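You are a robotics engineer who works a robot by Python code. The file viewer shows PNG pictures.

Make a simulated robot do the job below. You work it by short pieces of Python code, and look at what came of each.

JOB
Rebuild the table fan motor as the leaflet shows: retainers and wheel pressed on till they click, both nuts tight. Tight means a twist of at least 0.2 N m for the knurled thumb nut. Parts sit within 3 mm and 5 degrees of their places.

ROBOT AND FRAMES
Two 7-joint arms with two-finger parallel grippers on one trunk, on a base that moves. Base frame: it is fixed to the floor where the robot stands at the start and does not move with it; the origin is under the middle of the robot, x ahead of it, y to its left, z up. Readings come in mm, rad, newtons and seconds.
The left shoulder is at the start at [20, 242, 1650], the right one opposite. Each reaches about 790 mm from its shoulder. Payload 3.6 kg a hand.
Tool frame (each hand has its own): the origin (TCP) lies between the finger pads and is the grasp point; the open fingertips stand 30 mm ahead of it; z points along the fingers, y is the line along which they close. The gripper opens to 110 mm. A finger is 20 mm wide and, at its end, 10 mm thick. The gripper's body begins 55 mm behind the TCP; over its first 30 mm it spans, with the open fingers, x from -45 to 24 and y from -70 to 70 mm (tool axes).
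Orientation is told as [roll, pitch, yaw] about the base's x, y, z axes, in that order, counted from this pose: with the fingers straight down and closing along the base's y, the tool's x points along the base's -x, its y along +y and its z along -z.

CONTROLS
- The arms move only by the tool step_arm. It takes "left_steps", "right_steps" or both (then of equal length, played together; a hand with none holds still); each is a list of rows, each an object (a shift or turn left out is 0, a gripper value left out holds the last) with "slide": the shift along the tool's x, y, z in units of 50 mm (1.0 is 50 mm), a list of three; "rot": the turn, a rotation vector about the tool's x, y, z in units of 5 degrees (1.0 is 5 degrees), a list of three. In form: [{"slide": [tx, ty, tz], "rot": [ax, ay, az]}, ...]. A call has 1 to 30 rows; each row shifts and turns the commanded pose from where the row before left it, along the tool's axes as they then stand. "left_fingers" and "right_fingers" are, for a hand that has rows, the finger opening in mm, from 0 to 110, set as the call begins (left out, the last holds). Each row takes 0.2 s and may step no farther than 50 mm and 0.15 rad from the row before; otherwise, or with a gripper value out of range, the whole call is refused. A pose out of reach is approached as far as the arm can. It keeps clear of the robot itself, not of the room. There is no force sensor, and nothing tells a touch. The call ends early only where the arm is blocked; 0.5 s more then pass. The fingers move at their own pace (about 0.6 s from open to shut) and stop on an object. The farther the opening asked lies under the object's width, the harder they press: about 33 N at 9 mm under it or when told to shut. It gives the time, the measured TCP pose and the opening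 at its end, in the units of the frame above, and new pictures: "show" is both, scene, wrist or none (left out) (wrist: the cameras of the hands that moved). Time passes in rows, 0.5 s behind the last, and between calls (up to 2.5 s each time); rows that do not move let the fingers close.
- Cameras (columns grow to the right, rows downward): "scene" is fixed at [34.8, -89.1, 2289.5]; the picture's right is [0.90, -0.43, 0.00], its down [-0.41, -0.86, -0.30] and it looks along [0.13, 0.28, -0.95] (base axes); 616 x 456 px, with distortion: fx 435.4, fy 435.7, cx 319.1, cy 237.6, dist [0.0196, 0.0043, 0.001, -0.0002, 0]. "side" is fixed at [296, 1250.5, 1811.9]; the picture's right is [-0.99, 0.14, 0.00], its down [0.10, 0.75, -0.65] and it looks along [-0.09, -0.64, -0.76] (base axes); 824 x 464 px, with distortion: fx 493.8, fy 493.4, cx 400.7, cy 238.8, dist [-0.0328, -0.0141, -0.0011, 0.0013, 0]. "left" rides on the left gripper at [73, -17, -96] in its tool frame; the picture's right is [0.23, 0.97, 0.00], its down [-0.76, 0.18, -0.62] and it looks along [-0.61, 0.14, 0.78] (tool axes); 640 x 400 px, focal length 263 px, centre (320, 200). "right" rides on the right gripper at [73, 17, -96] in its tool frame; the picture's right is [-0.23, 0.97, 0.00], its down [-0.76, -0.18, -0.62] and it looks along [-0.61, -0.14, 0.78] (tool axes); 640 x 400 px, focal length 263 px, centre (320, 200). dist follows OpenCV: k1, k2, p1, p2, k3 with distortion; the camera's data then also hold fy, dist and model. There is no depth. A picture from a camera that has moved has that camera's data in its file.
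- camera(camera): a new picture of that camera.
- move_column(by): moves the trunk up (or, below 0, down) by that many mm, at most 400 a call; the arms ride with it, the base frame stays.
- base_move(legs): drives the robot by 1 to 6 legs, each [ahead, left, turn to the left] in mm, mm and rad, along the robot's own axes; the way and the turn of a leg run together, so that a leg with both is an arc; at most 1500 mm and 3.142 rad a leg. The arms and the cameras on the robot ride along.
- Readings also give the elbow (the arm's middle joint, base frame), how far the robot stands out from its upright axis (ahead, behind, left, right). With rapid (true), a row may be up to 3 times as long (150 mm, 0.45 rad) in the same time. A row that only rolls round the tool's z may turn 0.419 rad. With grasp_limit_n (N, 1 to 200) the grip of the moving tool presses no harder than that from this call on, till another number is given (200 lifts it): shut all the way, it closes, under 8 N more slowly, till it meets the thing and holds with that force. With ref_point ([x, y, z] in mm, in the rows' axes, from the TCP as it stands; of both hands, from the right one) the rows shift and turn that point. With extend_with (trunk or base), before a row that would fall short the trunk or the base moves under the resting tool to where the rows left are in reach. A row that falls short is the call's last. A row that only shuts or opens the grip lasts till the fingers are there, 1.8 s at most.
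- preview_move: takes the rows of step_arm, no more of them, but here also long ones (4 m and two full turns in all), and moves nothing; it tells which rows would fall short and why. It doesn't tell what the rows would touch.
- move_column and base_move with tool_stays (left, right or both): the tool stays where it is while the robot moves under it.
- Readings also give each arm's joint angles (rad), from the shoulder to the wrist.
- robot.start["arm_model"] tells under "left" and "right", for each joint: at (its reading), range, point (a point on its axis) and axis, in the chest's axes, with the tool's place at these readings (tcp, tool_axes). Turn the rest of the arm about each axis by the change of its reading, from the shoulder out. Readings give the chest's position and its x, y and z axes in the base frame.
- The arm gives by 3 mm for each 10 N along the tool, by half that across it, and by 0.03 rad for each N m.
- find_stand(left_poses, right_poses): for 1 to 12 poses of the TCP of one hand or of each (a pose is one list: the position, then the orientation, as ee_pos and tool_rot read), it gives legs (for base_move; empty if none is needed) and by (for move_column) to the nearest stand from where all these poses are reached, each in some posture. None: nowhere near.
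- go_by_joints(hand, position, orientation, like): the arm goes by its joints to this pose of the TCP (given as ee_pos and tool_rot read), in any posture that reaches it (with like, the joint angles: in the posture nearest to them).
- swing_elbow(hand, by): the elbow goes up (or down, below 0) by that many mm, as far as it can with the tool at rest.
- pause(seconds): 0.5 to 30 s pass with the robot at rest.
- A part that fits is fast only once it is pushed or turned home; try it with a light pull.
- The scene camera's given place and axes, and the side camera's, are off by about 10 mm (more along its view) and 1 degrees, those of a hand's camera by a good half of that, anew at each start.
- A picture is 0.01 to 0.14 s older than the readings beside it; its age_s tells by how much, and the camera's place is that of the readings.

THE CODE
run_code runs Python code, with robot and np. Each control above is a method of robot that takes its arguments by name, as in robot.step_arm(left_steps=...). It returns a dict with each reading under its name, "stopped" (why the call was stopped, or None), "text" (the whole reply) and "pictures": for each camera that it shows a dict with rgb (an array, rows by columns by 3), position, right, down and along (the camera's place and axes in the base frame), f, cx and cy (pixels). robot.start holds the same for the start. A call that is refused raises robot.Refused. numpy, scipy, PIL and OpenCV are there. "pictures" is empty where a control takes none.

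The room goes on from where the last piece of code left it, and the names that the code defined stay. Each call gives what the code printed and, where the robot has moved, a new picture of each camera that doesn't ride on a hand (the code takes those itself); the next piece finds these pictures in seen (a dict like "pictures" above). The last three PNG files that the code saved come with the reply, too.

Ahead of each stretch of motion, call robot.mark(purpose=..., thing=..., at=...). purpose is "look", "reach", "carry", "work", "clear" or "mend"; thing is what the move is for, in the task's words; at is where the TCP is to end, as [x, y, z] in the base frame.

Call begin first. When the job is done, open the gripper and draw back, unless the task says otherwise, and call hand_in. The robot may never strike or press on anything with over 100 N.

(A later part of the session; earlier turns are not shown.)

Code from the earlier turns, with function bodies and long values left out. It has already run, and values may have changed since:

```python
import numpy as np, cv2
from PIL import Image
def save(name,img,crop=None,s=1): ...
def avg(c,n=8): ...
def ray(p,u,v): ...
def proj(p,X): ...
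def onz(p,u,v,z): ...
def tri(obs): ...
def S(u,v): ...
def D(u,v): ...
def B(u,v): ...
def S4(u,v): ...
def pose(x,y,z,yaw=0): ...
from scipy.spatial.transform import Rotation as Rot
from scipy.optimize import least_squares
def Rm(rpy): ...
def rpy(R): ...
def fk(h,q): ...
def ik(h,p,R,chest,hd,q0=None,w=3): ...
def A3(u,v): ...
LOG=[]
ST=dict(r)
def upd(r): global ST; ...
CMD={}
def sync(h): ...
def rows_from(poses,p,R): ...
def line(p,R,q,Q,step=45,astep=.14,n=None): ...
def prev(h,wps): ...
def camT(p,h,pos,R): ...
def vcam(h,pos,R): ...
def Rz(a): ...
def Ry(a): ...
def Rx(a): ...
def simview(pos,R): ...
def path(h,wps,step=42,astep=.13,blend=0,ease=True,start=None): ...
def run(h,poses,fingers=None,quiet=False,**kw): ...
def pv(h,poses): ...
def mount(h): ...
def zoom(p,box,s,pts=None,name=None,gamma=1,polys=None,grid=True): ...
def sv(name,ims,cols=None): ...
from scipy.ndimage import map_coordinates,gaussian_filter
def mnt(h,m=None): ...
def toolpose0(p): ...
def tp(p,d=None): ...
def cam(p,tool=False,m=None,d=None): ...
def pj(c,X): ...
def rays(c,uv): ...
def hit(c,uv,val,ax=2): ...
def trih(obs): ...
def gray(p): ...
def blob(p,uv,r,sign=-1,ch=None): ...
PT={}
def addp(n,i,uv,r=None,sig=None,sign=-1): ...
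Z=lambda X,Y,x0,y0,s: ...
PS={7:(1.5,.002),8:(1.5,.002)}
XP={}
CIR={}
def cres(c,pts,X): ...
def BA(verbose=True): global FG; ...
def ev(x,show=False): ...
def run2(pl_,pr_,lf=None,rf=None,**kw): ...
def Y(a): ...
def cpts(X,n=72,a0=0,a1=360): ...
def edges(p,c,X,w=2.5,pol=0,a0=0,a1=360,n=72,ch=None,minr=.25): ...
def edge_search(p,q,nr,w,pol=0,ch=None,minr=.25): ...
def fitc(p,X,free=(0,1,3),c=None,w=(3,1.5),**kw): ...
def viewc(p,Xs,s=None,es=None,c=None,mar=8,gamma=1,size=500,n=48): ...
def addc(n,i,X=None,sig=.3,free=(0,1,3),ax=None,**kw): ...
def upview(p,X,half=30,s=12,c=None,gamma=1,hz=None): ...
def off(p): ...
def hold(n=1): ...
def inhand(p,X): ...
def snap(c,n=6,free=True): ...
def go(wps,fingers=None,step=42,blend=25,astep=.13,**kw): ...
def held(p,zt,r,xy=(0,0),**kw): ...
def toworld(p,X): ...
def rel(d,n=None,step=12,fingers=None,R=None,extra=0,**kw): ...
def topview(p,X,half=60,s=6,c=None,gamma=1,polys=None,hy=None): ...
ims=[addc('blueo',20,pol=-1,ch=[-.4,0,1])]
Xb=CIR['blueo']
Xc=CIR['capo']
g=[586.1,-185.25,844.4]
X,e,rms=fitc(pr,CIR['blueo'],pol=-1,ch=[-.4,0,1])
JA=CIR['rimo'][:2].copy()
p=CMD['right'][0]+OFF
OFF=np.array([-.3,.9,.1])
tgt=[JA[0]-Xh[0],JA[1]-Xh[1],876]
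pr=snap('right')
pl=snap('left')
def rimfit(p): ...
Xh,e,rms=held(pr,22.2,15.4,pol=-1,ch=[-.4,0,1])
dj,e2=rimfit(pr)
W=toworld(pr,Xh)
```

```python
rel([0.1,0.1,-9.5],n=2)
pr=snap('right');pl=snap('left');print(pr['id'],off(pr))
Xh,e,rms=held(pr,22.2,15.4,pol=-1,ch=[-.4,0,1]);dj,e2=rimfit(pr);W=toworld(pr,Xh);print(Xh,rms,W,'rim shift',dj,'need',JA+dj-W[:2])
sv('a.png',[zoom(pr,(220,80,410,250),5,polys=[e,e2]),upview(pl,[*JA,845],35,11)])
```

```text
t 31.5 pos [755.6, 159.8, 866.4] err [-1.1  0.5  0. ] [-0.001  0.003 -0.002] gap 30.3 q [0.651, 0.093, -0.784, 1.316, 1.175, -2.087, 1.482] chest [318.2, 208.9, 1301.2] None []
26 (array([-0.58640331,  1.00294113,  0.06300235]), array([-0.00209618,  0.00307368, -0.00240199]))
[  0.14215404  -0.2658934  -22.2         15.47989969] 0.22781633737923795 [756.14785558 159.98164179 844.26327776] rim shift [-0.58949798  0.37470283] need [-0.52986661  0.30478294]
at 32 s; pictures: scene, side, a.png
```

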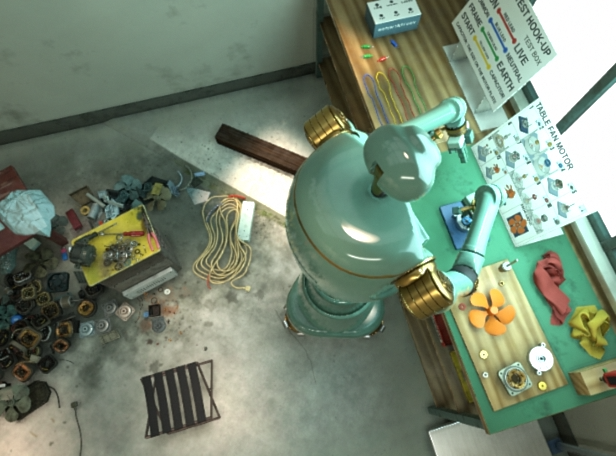

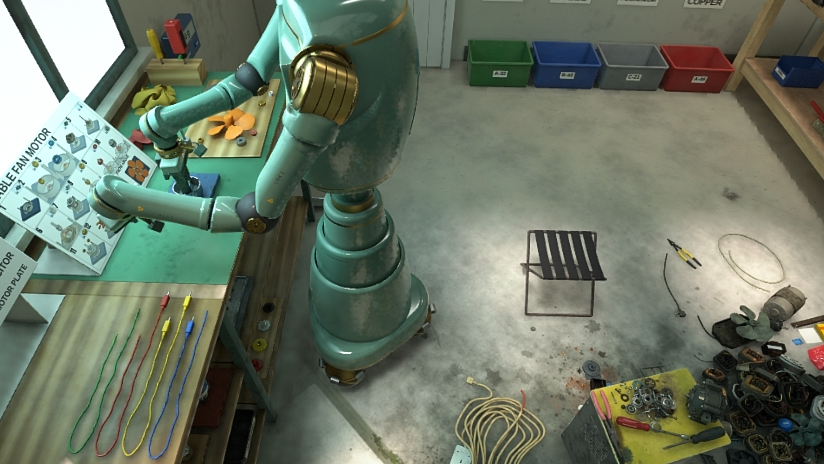

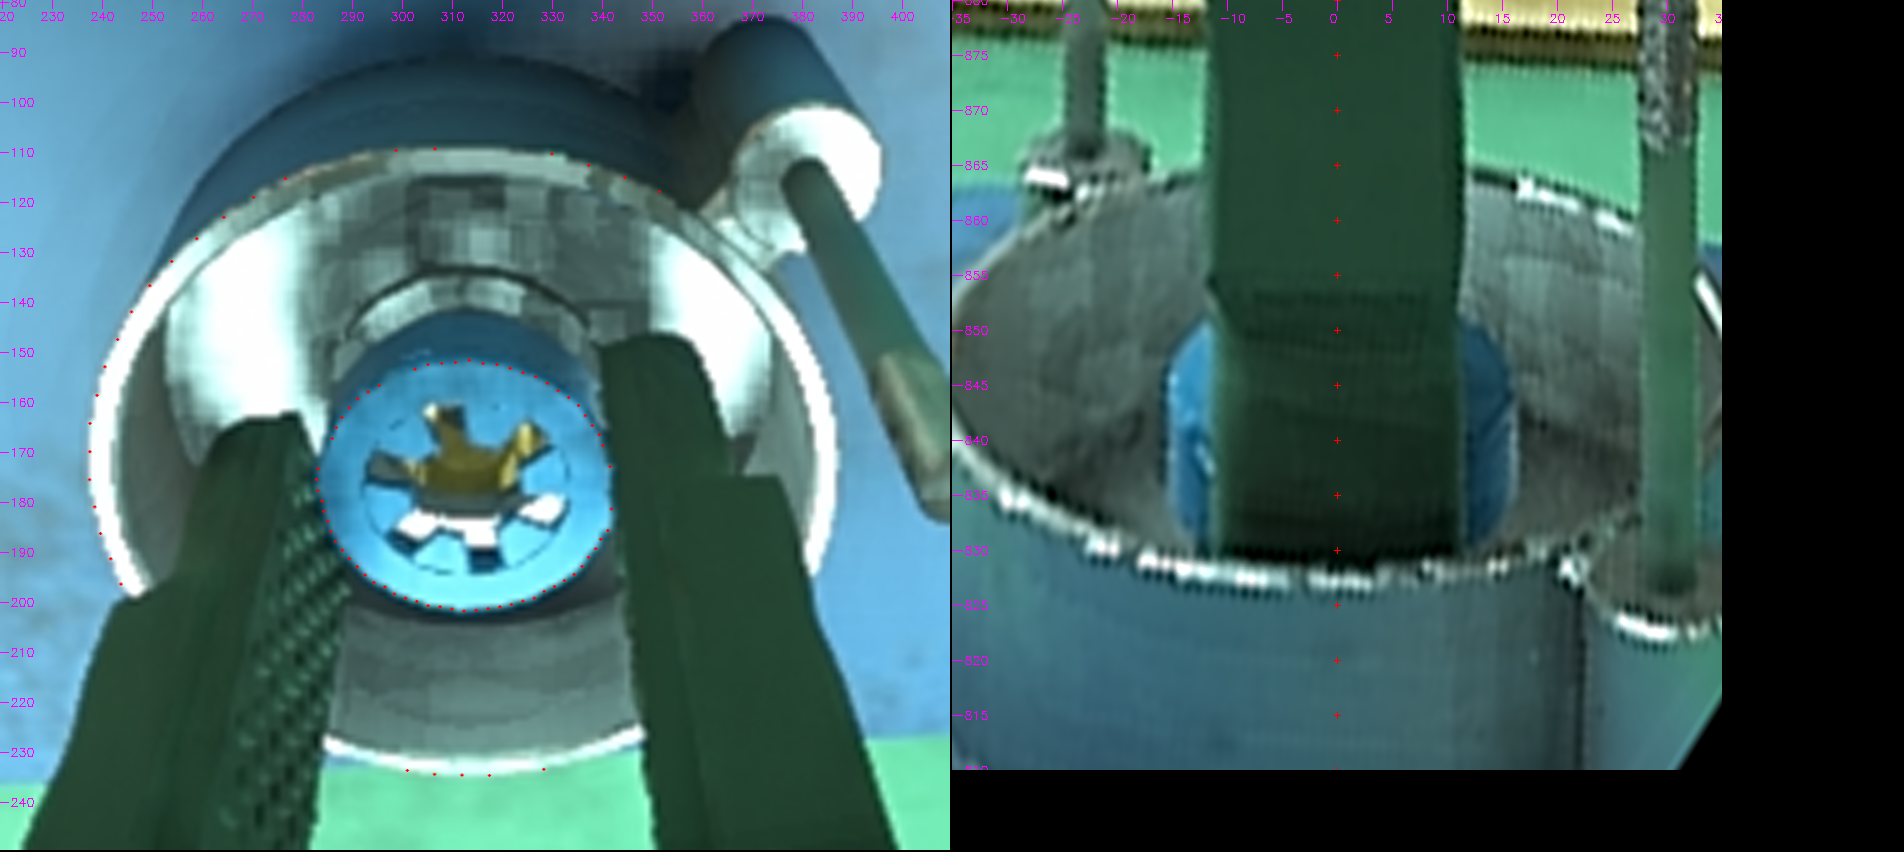

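```python
robot.mark(purpose='work',thing='blue retainer',at=[756.2,159.9,859.6])
PB=CMD['right'][0].copy()
p,Q=CMD['right'];run('right',[(p+[-.2,.2,-z],Q) for z in(2,4,6.5,9,11.5,13.8,13.8)])
pr=snap('right',free=False);pl=snap('left');print(pr['id'],off(pr))
Xh,e,rms=held(pr,22.2,15.4,pol=-1,ch=[-.4,0,1]);dj,e2=rimfit(pr);W=toworld(pr,Xh);print(Xh,rms,W,'rim shift',dj,'need',JA+dj-W[:2])
sv('a.png',[zoom(pr,(220,80,410,250),5,polys=[e,e2]),upview(pl,[*JA,845],35,11)])
```

```text
t 33.3 pos [756.2, 159.8, 858.3] err [-0.3  0.3  5.7] [-0.002  0.     0.   ] gap 30.5 q [0.651, 0.089, -0.792, 1.285, 1.145, -2.042, 1.45] chest [318.0, 207.9, 1299.7] None []
28 (array([ 0.12268471, -0.08899523,  6.11750276]), array([-0.00349895, -0.00101632, -0.00079363]))
[  0.49427789  -0.40397946 -22.2         15.55183914] 0.22135336874623385 [757.10020754 158.92033894 836.51956649] rim shift [ 0.00500018 -0.68787305] need [-0.88772042  0.30350991]
at 33 s; pictures: scene, side, a.png
```

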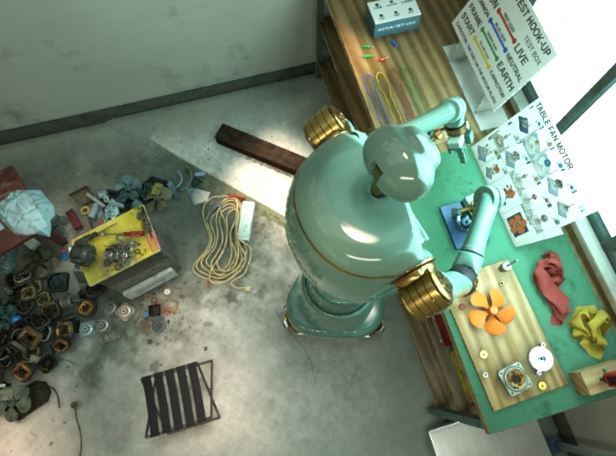

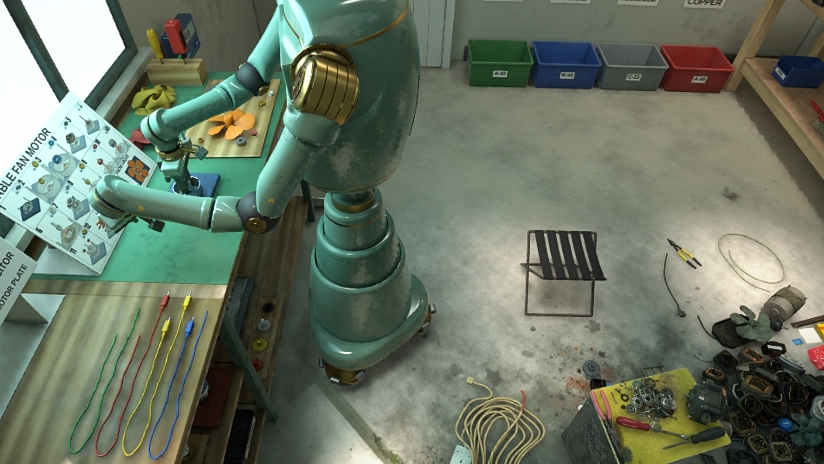

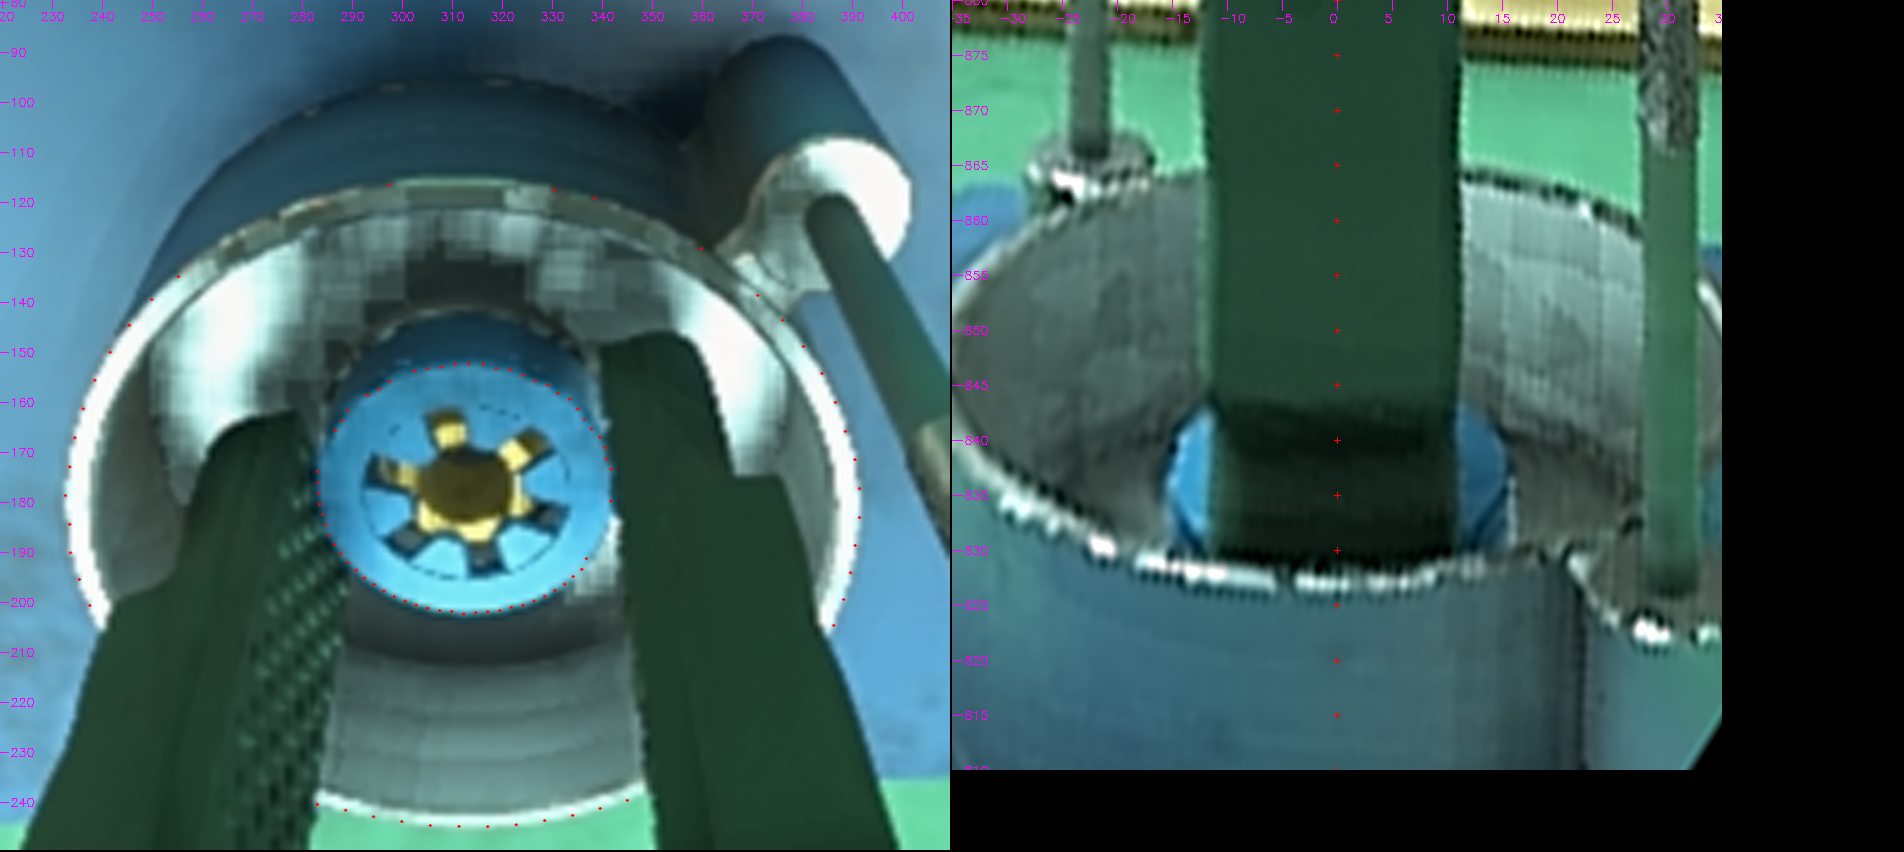

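```python
def regshift(pa,pb,box,mask=None):
    x0,y0,x1,y1=box;a=gray(pa)[y0:y1,x0:x1].copy();b=gray(pb)[y0:y1,x0:x1].copy()
    hp_=lambda g:(gaussian_filter(g,.7)-gaussian_filter(g,4)).astype(np.float32)
    W=np.eye(2,3,dtype=np.float32);cc,W=cv2.findTransformECC(hp_(a),hp_(b),W,cv2.MOTION_TRANSLATION,(3,100,1e-5),mask,1);return W[:,2].round(2),round(cc,2)
pa=pr
p,Q=CMD['right'];run('right',[(p+[0,0,z],Q) for z in(4,7,8.8,8.8)])
pr=snap('right',free=False);pl=snap('left');print(pr['id'],off(pr))
Xh,e,rms=held(pr,22.2,15.4,pol=-1,ch=[-.4,0,1]);dj,e2=rimfit(pr);W=toworld(pr,Xh);print(Xh,rms,W,'rim shift',dj,'need',JA+dj-W[:2])
print('ear shift px',regshift(pa,pr,(360,85,410,150)),'retainer',regshift(pa,pr,(292,152,335,202)))
sv('a.png',[zoom(pr,(220,80,410,250),5,polys=[e,e2]),upview(pl,[*JA,845],35,11)])
```

```text
t 34.2 pos [756.3, 159.7, 858.2] err [-0.2  0.2 -3.2] [-0.001  0.002  0.   ] gap 30.4 q [0.646, 0.093, -0.791, 1.299, 1.15, -2.051, 1.459] chest [319.7, 208.2, 1299.0] None []
30 (array([ 0.18047786, -0.15109207, -2.75974413]), array([-0.00247845,  0.00091632, -0.00095649]))
[  0.53922737  -0.39967887 -22.2         15.5397137 ] 0.26073834802619644 [757.15998962 158.88509007 836.44083068] rim shift [-0.10641913 -0.65488753] need [-1.05892181  0.3717443 ]
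ear shift px (array([ 0.07, -0.11], dtype=float32), 0.99) retainer (array([0.02, 0.06], dtype=float32), 0.99)
at 34 s; pictures: scene, side, a.png
```

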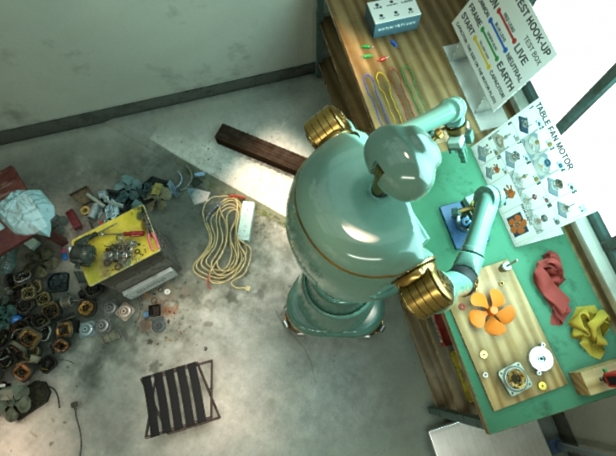

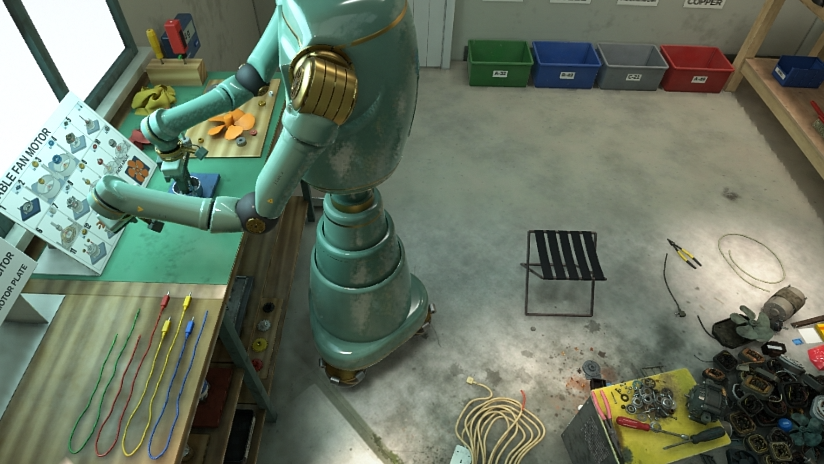

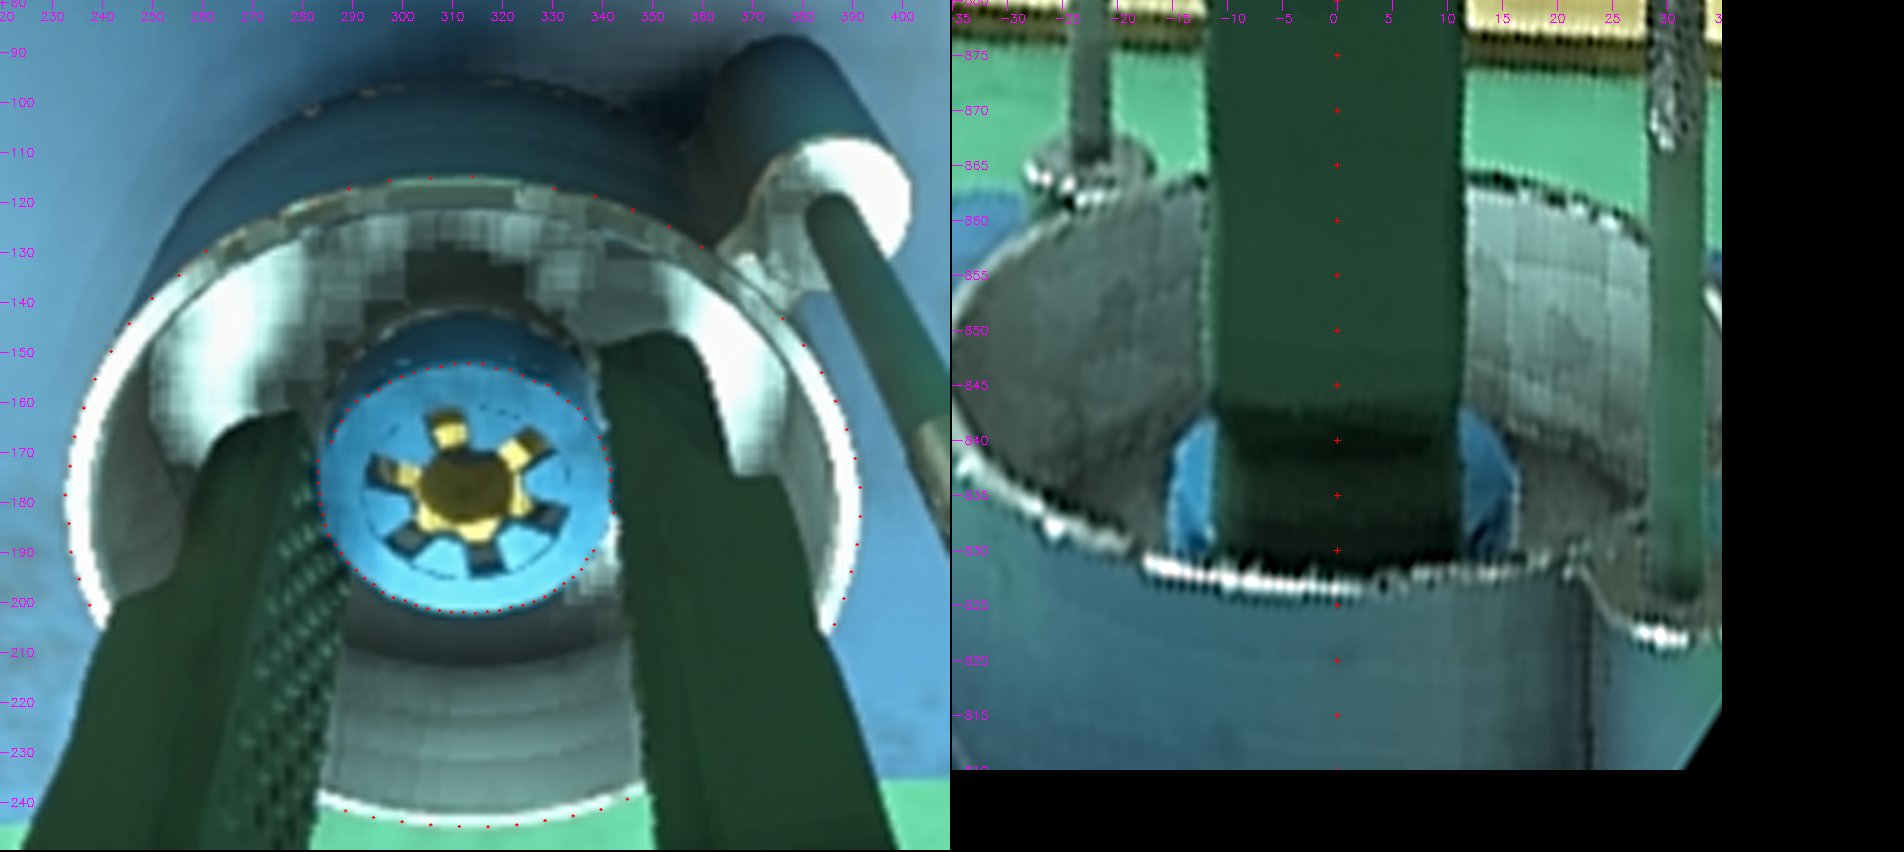

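```python
p,Q=CMD['right']
robot.mark(purpose='clear',thing='blue retainer',at=[756,160,925])
run('right',[(p+[0,0,z],Q) for z in(-2,-2,6,30,62)],fingers=38)
SC=np.mean([XP[k] for k in('sh1','sh2','sh3','sh4')],0);print(SC)
OFF=np.array([-.8,.9,.4]);tgt=[SC[0],SC[1],905]
robot.mark(purpose='reach',thing='stator',at=tgt)
go([((*tgt[:2],935),Y(0)),(tgt,Y(0))],fingers=96,step=46,blend=28)
pr=snap('right');pl=snap('left');print(pr['id'],off(pr))
sv('a.png',[zoom(pr,(190,30,470,260),5)]);sv('b.png',[upview(pl,[*JA,860],45,9)])
```

```text
t 35.7 pos [756.5, 161.0, 922.2] err [ 0.   1.5 -1.2] [0.001 0.    0.   ] gap 37.3 q [0.677, 0.091, -0.726, 1.459, 1.363, -2.37, 1.681] chest [319.7, 207.8, 1299.3] None []
[ 620.45222961 -365.55542475  838.9867255 ]
t 38.9 pos [620.3, -365.4, 903.3] err [-1.   1.1 -1.3] [0.001 0.    0.   ] gap 96.2 q [-0.141, 0.827, 0.408, 1.529, 1.506, -2.011, 0.41] chest [319.6, 208.5, 1298.7] None []
32 (array([-0.18307785,  1.19987958, -0.74565093]), array([-0.00053961,  0.00018482, -0.00076398]))
at 39 s; pictures: scene, side, a.png, b.png
```

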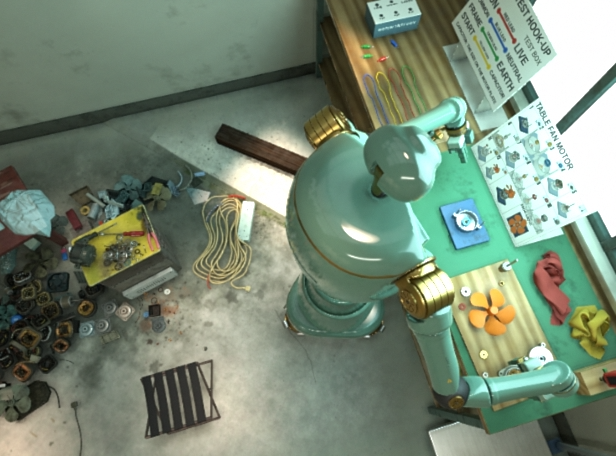

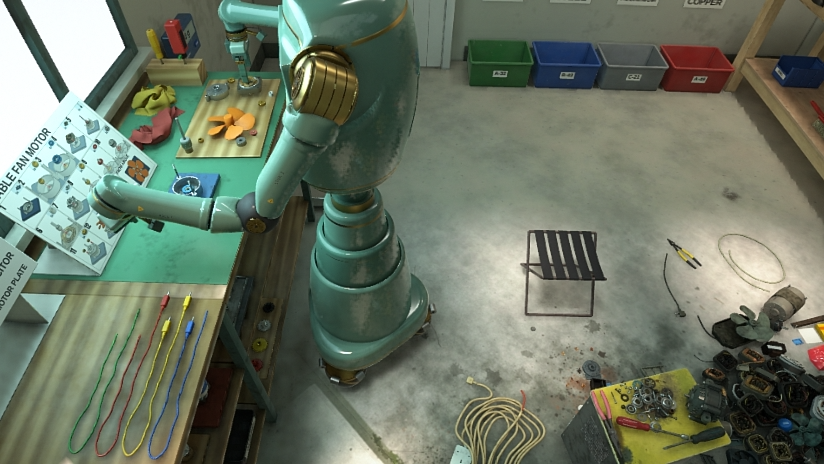

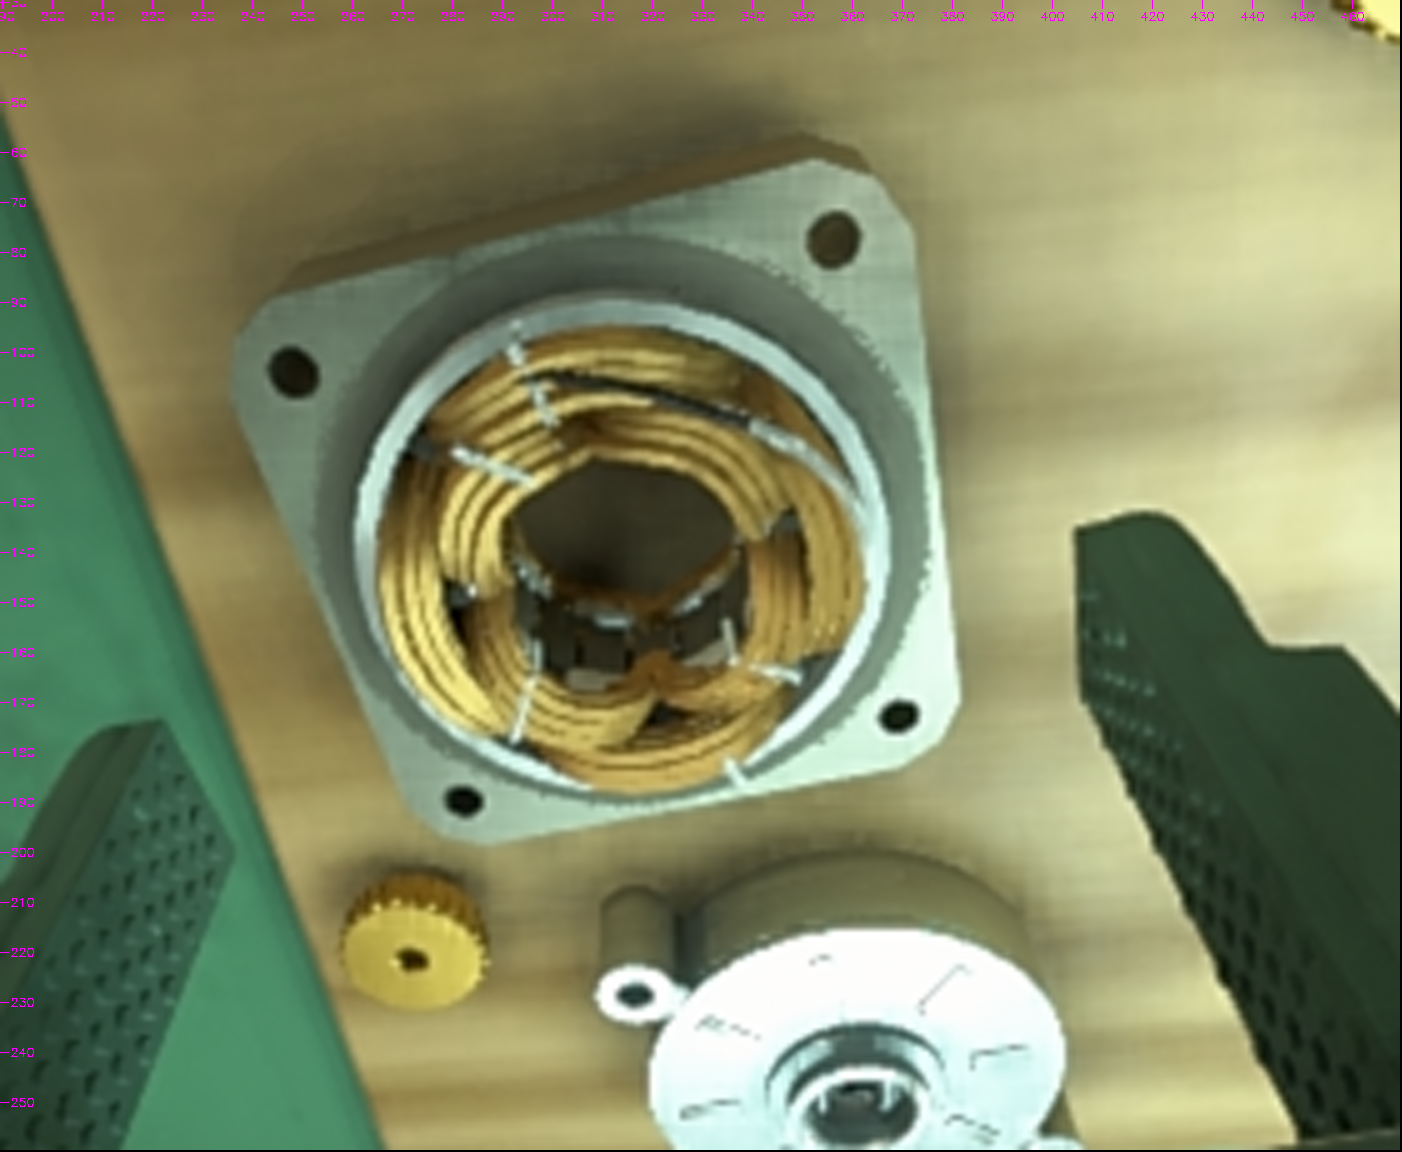

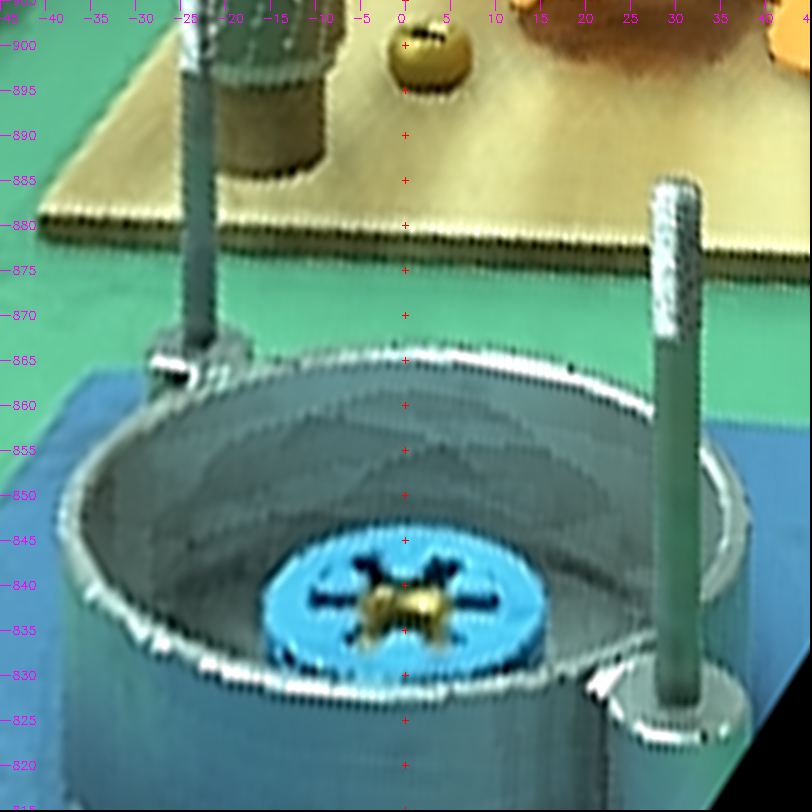

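```python
for n,r in(('sh1',8),('sh2',8),('sh3',6),('sh4',5.5),('nut2',5),('ce1',4.5)): addp(n,32,pj(cam(pr),XP[n])[0],r=r)
PS[32]=(.7,.001)
BA(False)
for k in('sh1','sh2','sh3','sh4','nut2','ce1'): print(k,XP[k].round(2),(pj(cam(pr),XP[k])[0]-PT[k][32][0]).round(2))
SC=np.mean([XP[k] for k in('sh1','sh2','sh3','sh4')],0);print(SC,off(pr))
for k in('sh1','sh2'): print(fitc(pr,[*XP[k],3.1],pol=1)[::2])
f=lambda p:dict(f32=p['f32'][::-1,::-1].copy(),rgb=p['rgb'])
a=f(LOG[4]);b=f(LOG[5])
sv('a.png',[zoom(a,(138,230,225,285),8,grid=False),zoom(b,(138,230,225,285),8,grid=False),zoom(a,(385,145,440,190),10,grid=False),zoom(a,(240,215,300,265),9,grid=False)],2)
sv('b.png',[topview(pr,[*SC[:2],846],50,8),topview(pr,[*SC[:2],SC[2]],50,8)])
```

```text
cost 156.8 n 2481
L [-9.2298  1.1086  7.8721  0.0029  0.0069  0.0034] [0.2881 0.2445 0.6766 0.0017 0.0015 0.0011]
R [0.9193 3.1559 2.8887 0.0049 0.0029 0.001 ] [0.2841 0.2049 0.6804 0.0015 0.0011 0.0009]
FG [29.4   9.64  1.05] [[0.3, -0.1], [-0.6, 0.2], [-0.3, 0.1], [-0.2, 0.1], [0.4, -0.1], [0.1, -0.3]] [[0.6, 0.2], [-0.1, 0.4], [0.1, 0.3], [-0.0, -0.6], [-0.4, -0.4], [0.1, 0.1]]
sh1 [ 588.24 -398.16  838.61] [-0.08  0.06]
sh2 [ 588.16 -333.19  838.44] [-0.04 -0.12]
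sh3 [ 653.2  -333.07  838.46] [ 0.03 -0.03]
sh4 [ 653.19 -398.    838.85] [0.06 0.15]
nut2 [ 693.48 -422.23  825.29] [ 0.02 -0.01]
ce1 [ 702.95 -383.65  833.83] [ 0.03 -0.03]
[ 620.6990818  -365.6049159   838.59122917] (array([-0.72671772,  1.06133704, -0.34359003]), array([-0.00066172,  0.00025458, -0.00029437]))
(array([ 588.30217572, -398.13180342,  838.6098941 ,    2.98905926]), 0.08782583497600586)
(array([ 588.24484429, -333.18668713,  838.44276765,    3.03329024]), 0.08462517169737513)
at 39 s; pictures: a.png, b.png
```

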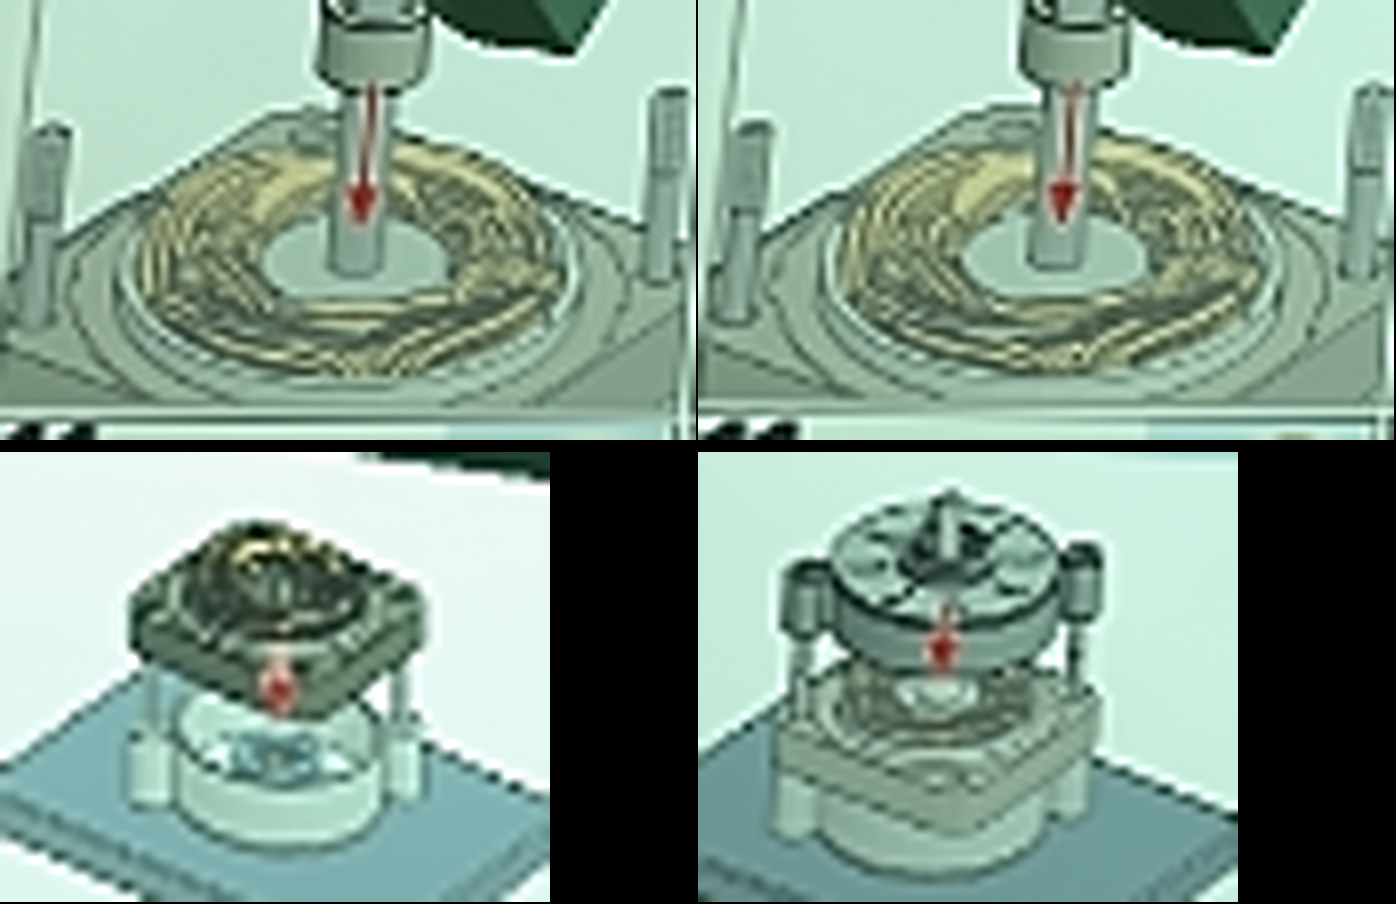

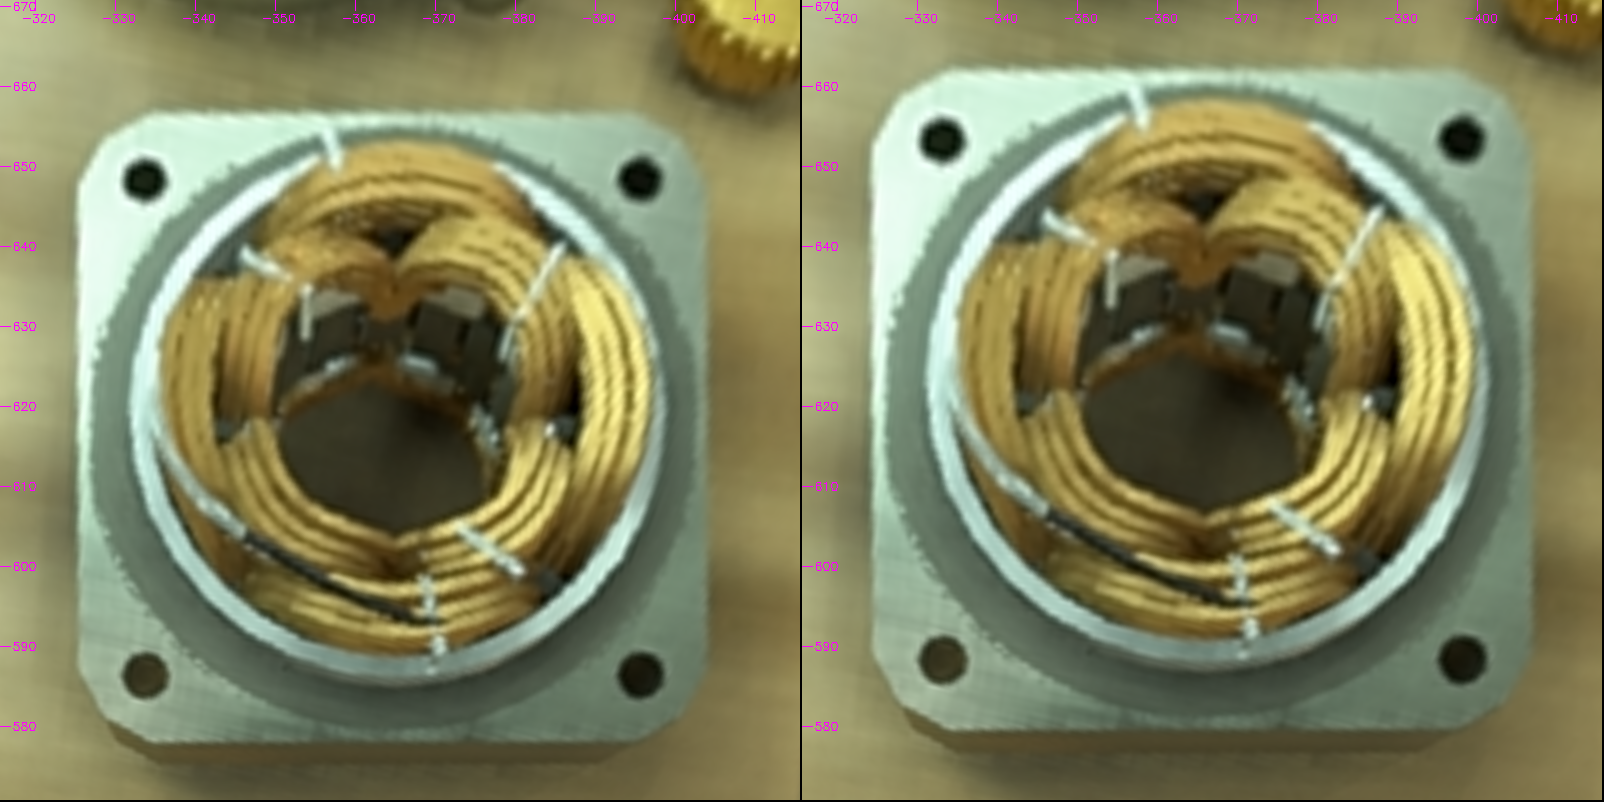

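```python
def linefit(p,A,Bq,w=3,pol=0,n=25,c=None,ch=None):
    c=c or cam(p);X=np.array(A)+np.linspace(0,1,n)[:,None]*(np.array(Bq)-A);q=pj(c,X);t=q[-1]-q[0];t/=np.linalg.norm(t)
    return edge_search(p,q,np.tile([t[1],-t[0]],(n,1)),w,pol,ch)
for i in(8,6,32):
    e=linefit(LOG[i],(579.7,-390,824),(579.7,-340,824),w=3);print(i,np.median(hit(cam(LOG[i]),e,579.7,ax=0)[:,2]).round(1))
OFF=np.array([-.7,1.,0.]);g=[SC[0],SC[1],856.4]
robot.mark(purpose='reach',thing='stator',at=g)
go([(g,Y(0))],step=22)
pr=snap('right');print(pr['id'],off(pr))
H={n:blob(pr,pj(cam(pr),XP[n])[0],r) for n,r in(('sh1',11),('sh2',11),('sh3',7),('sh4',7))}
print({n:inhand(pr,hit(cam(pr),H[n],SC[2])[0]).round(2) for n in H})
sv('a.png',[zoom(pr,(170,60,470,280),4,pts=list(H.values()))])
```

```text
numpy/_core/fromnumeric.py:3860: RuntimeWarning: Mean of empty slice.
  return _methods._mean(a, axis=axis, dtype=dtype,
numpy/_core/_methods.py:144: RuntimeWarning: invalid value encountered in scalar divide
  ret = ret.dtype.type(ret / rcount)
8 nan
6 nan
32 821.8
t 40.2 pos [620.4, -364.4, 855.7] err [-1.   2.2 -0.7] [-0.001  0.     0.   ] gap 96.2 q [-0.086, 0.749, 0.36, 1.4, 1.347, -1.869, 0.265] chest [318.6, 208.4, 1300.4] None []
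34 (array([-1.05340926,  1.90885563, -0.84195991]), array([-0.00076649,  0.00063731,  0.00040487]))
{'sh1': array([ 32.86, -32.73,  17.01]), 'sh2': array([32.9 , 31.8 , 16.96]), 'sh3': array([-31.53,  31.91,  16.92]), 'sh4': array([-31.56, -32.58,  16.97])}
at 40 s; pictures: scene, side, a.png
```

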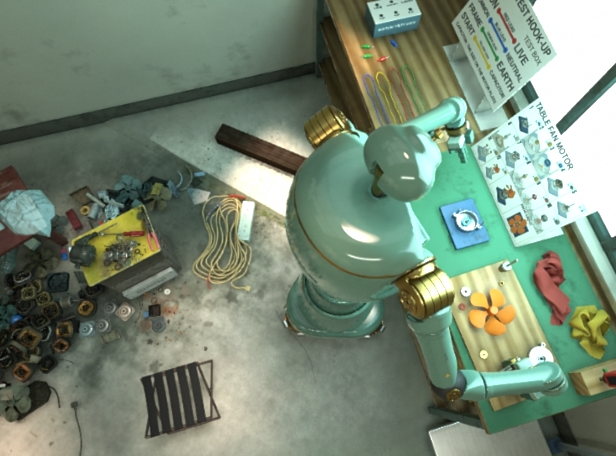

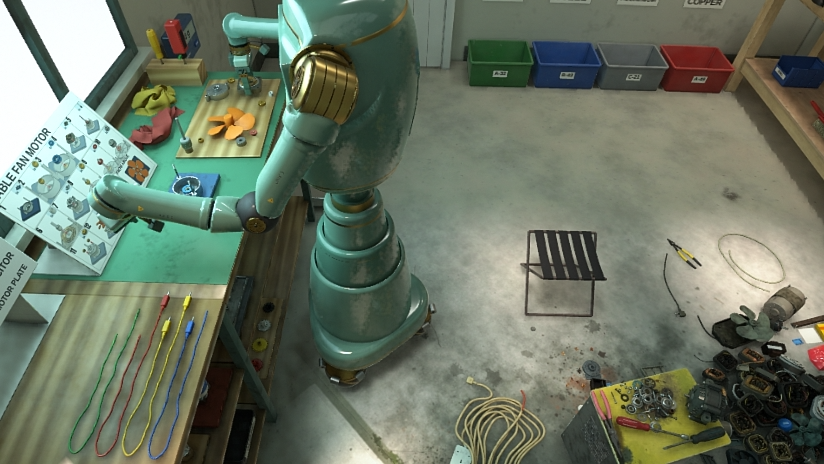

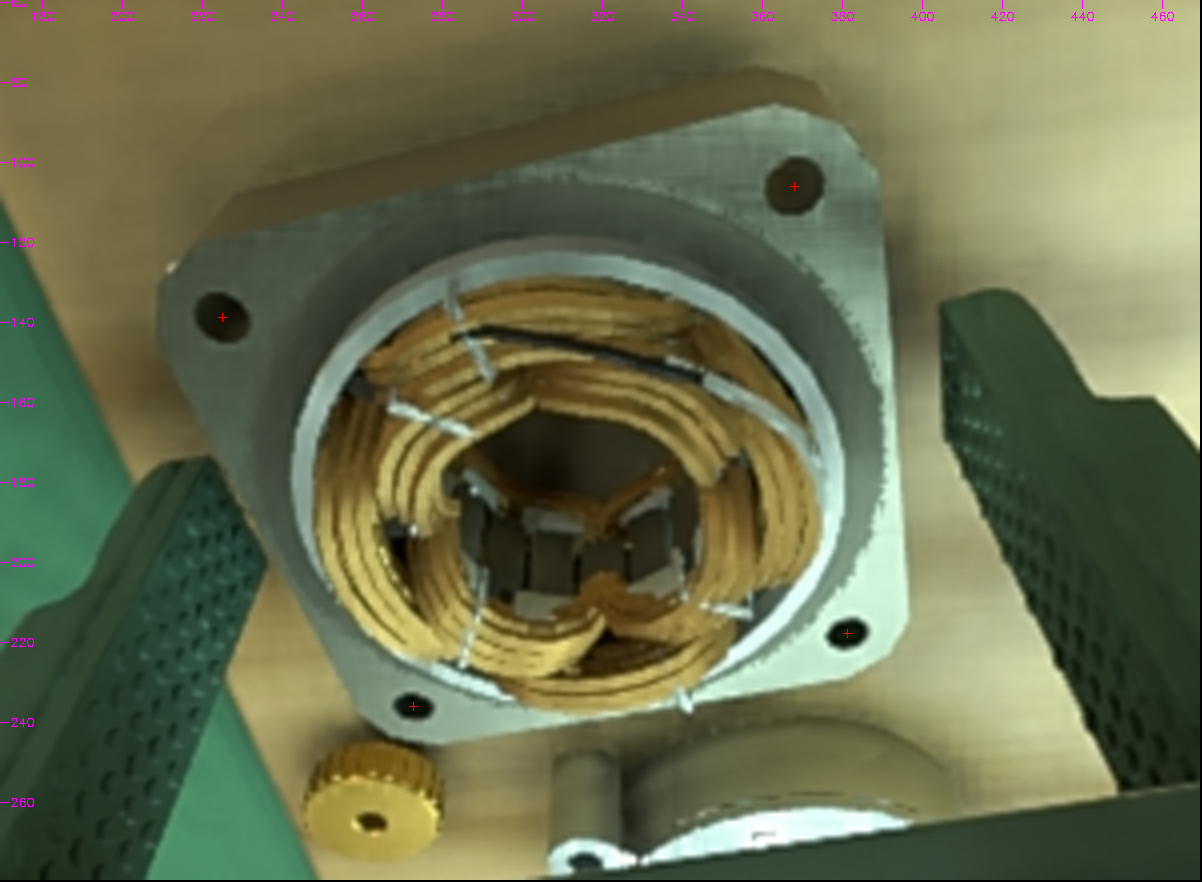

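```python
for n in H: addp(n,34,H[n],sig=.25)
PS[34]=(.7,.001)
run('right',hold(1),fingers=0)
SQ=32.5*np.array([[1,-1],[1,1],[-1,1],[-1,-1]])
def statorpose(p,H0):
    Hn={n:blob(p,H0[n],r) for n,r in(('sh1',11),('sh2',11),('sh3',7),('sh4',7))};c=cam(p,tool=True)
    def M(x): return x[:3]+np.c_[SQ,np.zeros(4)]@Rot.from_rotvec(x[3:]).as_matrix().T
    s=least_squares(lambda x:np.r_[(pj(c,M(x))-np.array(list(Hn.values()))).ravel(),x[3:5]*10],[0,0,18,0,0,0]);return s.x,M(s.x),Hn,s.fun.round(2)
pr=snap('right');x,M,Hn,res=statorpose(pr,H);print(x.round(4),res)
d=(XP['stud1']+XP['ear1']-XP['stud2']-XP['ear2']);ang=np.arctan2(d[1],d[0]);print(np.degrees(ang),np.linalg.norm(d[:2])/2)
YS=ang+np.pi/4+np.pi/2
assert ST['right_finger_gap']>76
OFF=np.array([-.2,1.,0.]);tgt=[JA[0],JA[1],948]
robot.mark(purpose='carry',thing='stator',at=tgt)
go([((SC[0],SC[1],915),Y(0)),((680,-60,968),Y(YS*.6)),((*tgt[:2],968),Y(YS)),(tgt,Y(YS))],step=36,blend=22)
pr=snap('right');pl=snap('left');print(pr['id'],off(pr))
x,M,Hn,res=statorpose(pr,Hn);print(x.round(4),res)
sv('a.png',[zoom(pr,(150,20,490,290),3),upview(pl,[*JA,900],60,7)])
```

```text
t 41.1 pos [620.5, -364.4, 855.6] err [-0.9  2.2 -0.8] [-0.002  0.002  0.001] gap 82.0 q [-0.084, 0.75, 0.358, 1.398, 1.347, -1.869, 0.265] chest [318.5, 208.4, 1300.4] None []
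[-0.3015 -0.0988 17.4937 -0.0021  0.0019 -0.0015] [ 0.02  0.07  0.03 -0.09 -0.07  0.07  0.01 -0.04 -0.02  0.02]
-53.85665612228626 91.57099582113625
t 45.3 pos [756.8, 160.6, 947.6] err [ 0.4  1.7 -0.4] [ 0.0023  0.0017 -0.0032] gap 82.1 q [0.801, 0.185, -0.883, 1.51, 1.557, -2.349, 0.4] chest [318.1, 208.3, 1300.6] None []
36 (array([ 0.60783326,  2.60813736, -0.56159529]), array([ 0.00207181,  0.00176161, -0.00428642]))
[-0.5566 -0.1048 17.66   -0.0015  0.0012 -0.0015] [ 0.01  0.03  0.01 -0.04 -0.03  0.03  0.   -0.02 -0.02  0.01]
at 45 s; pictures: scene, side
```

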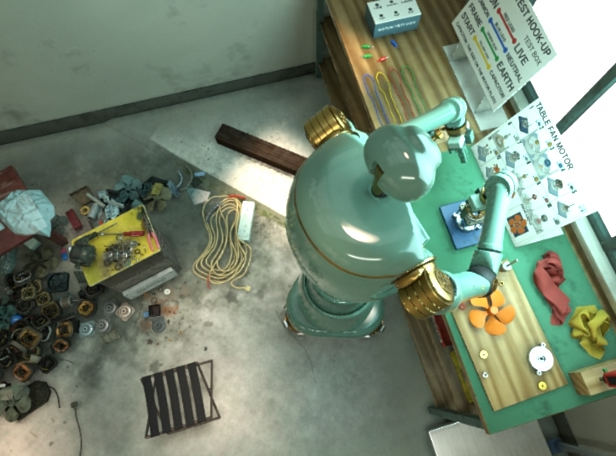

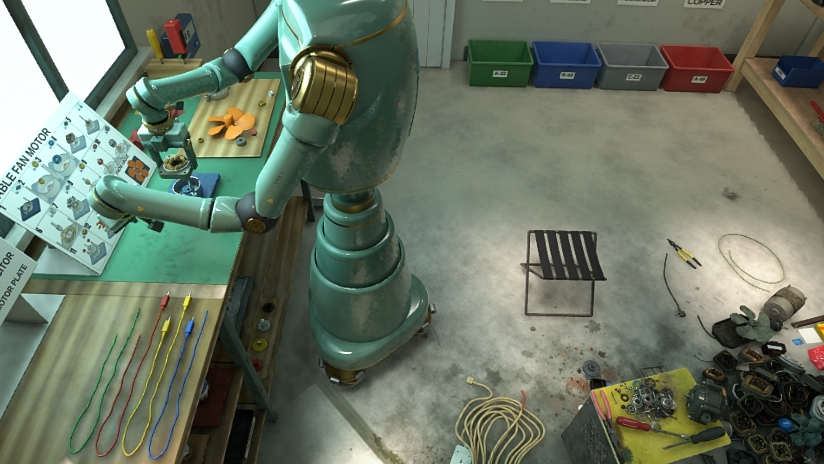

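```python
def sv(name,ims,cols=None):
    cols=cols or len(ims);rows=[]
    for i in range(0,len(ims),cols):
        r=ims[i:i+cols];H_=max(a.shape[0] for a in r);rows.append(np.hstack([np.pad(a,((0,H_-a.shape[0]+2),(0,2),(0,0))) for a in r]))
    W=max(r.shape[1] for r in rows);im=np.vstack([np.pad(r,((0,0),(0,W-r.shape[1]),(0,0))) for r in rows])
    if max(im.shape)>1900: k=1900/max(im.shape);im=cv2.resize(im,None,fx=k,fy=k,interpolation=cv2.INTER_AREA)
    Image.fromarray(im).save(name)
q,R=tp(pr);MW=q+M@R.T;print(MW.round(2),XP['stud1'],XP['stud2'],XP['ear1'],XP['ear2'])
sv('a.png',[zoom(pr,(170,10,450,270),3,pts=pj(cam(pr),np.array([XP[k] for k in('stud1','ear1','stud2','ear2')])),polys=[pj(cam(pr),cpts(CIR['rimo']))]),zoom(pl,(10,0,220,200),4,pts=pj(cam(pl),np.vstack([MW,[XP[k] for k in('stud1','ear1','stud2','ear2')]])))])
```

```text
[[784.18 124.9  929.64]
 [719.98 135.08 929.88]
 [730.17 199.28 929.92]
 [794.37 189.09 929.68]] [783.40273769 122.44735426 897.45523933] [729.40614009 196.69920447 897.56337376] [782.95705234 123.25454293 849.15709885] [728.93514295 196.89789633 849.62626852]
at 45 s; pictures: a.png
```

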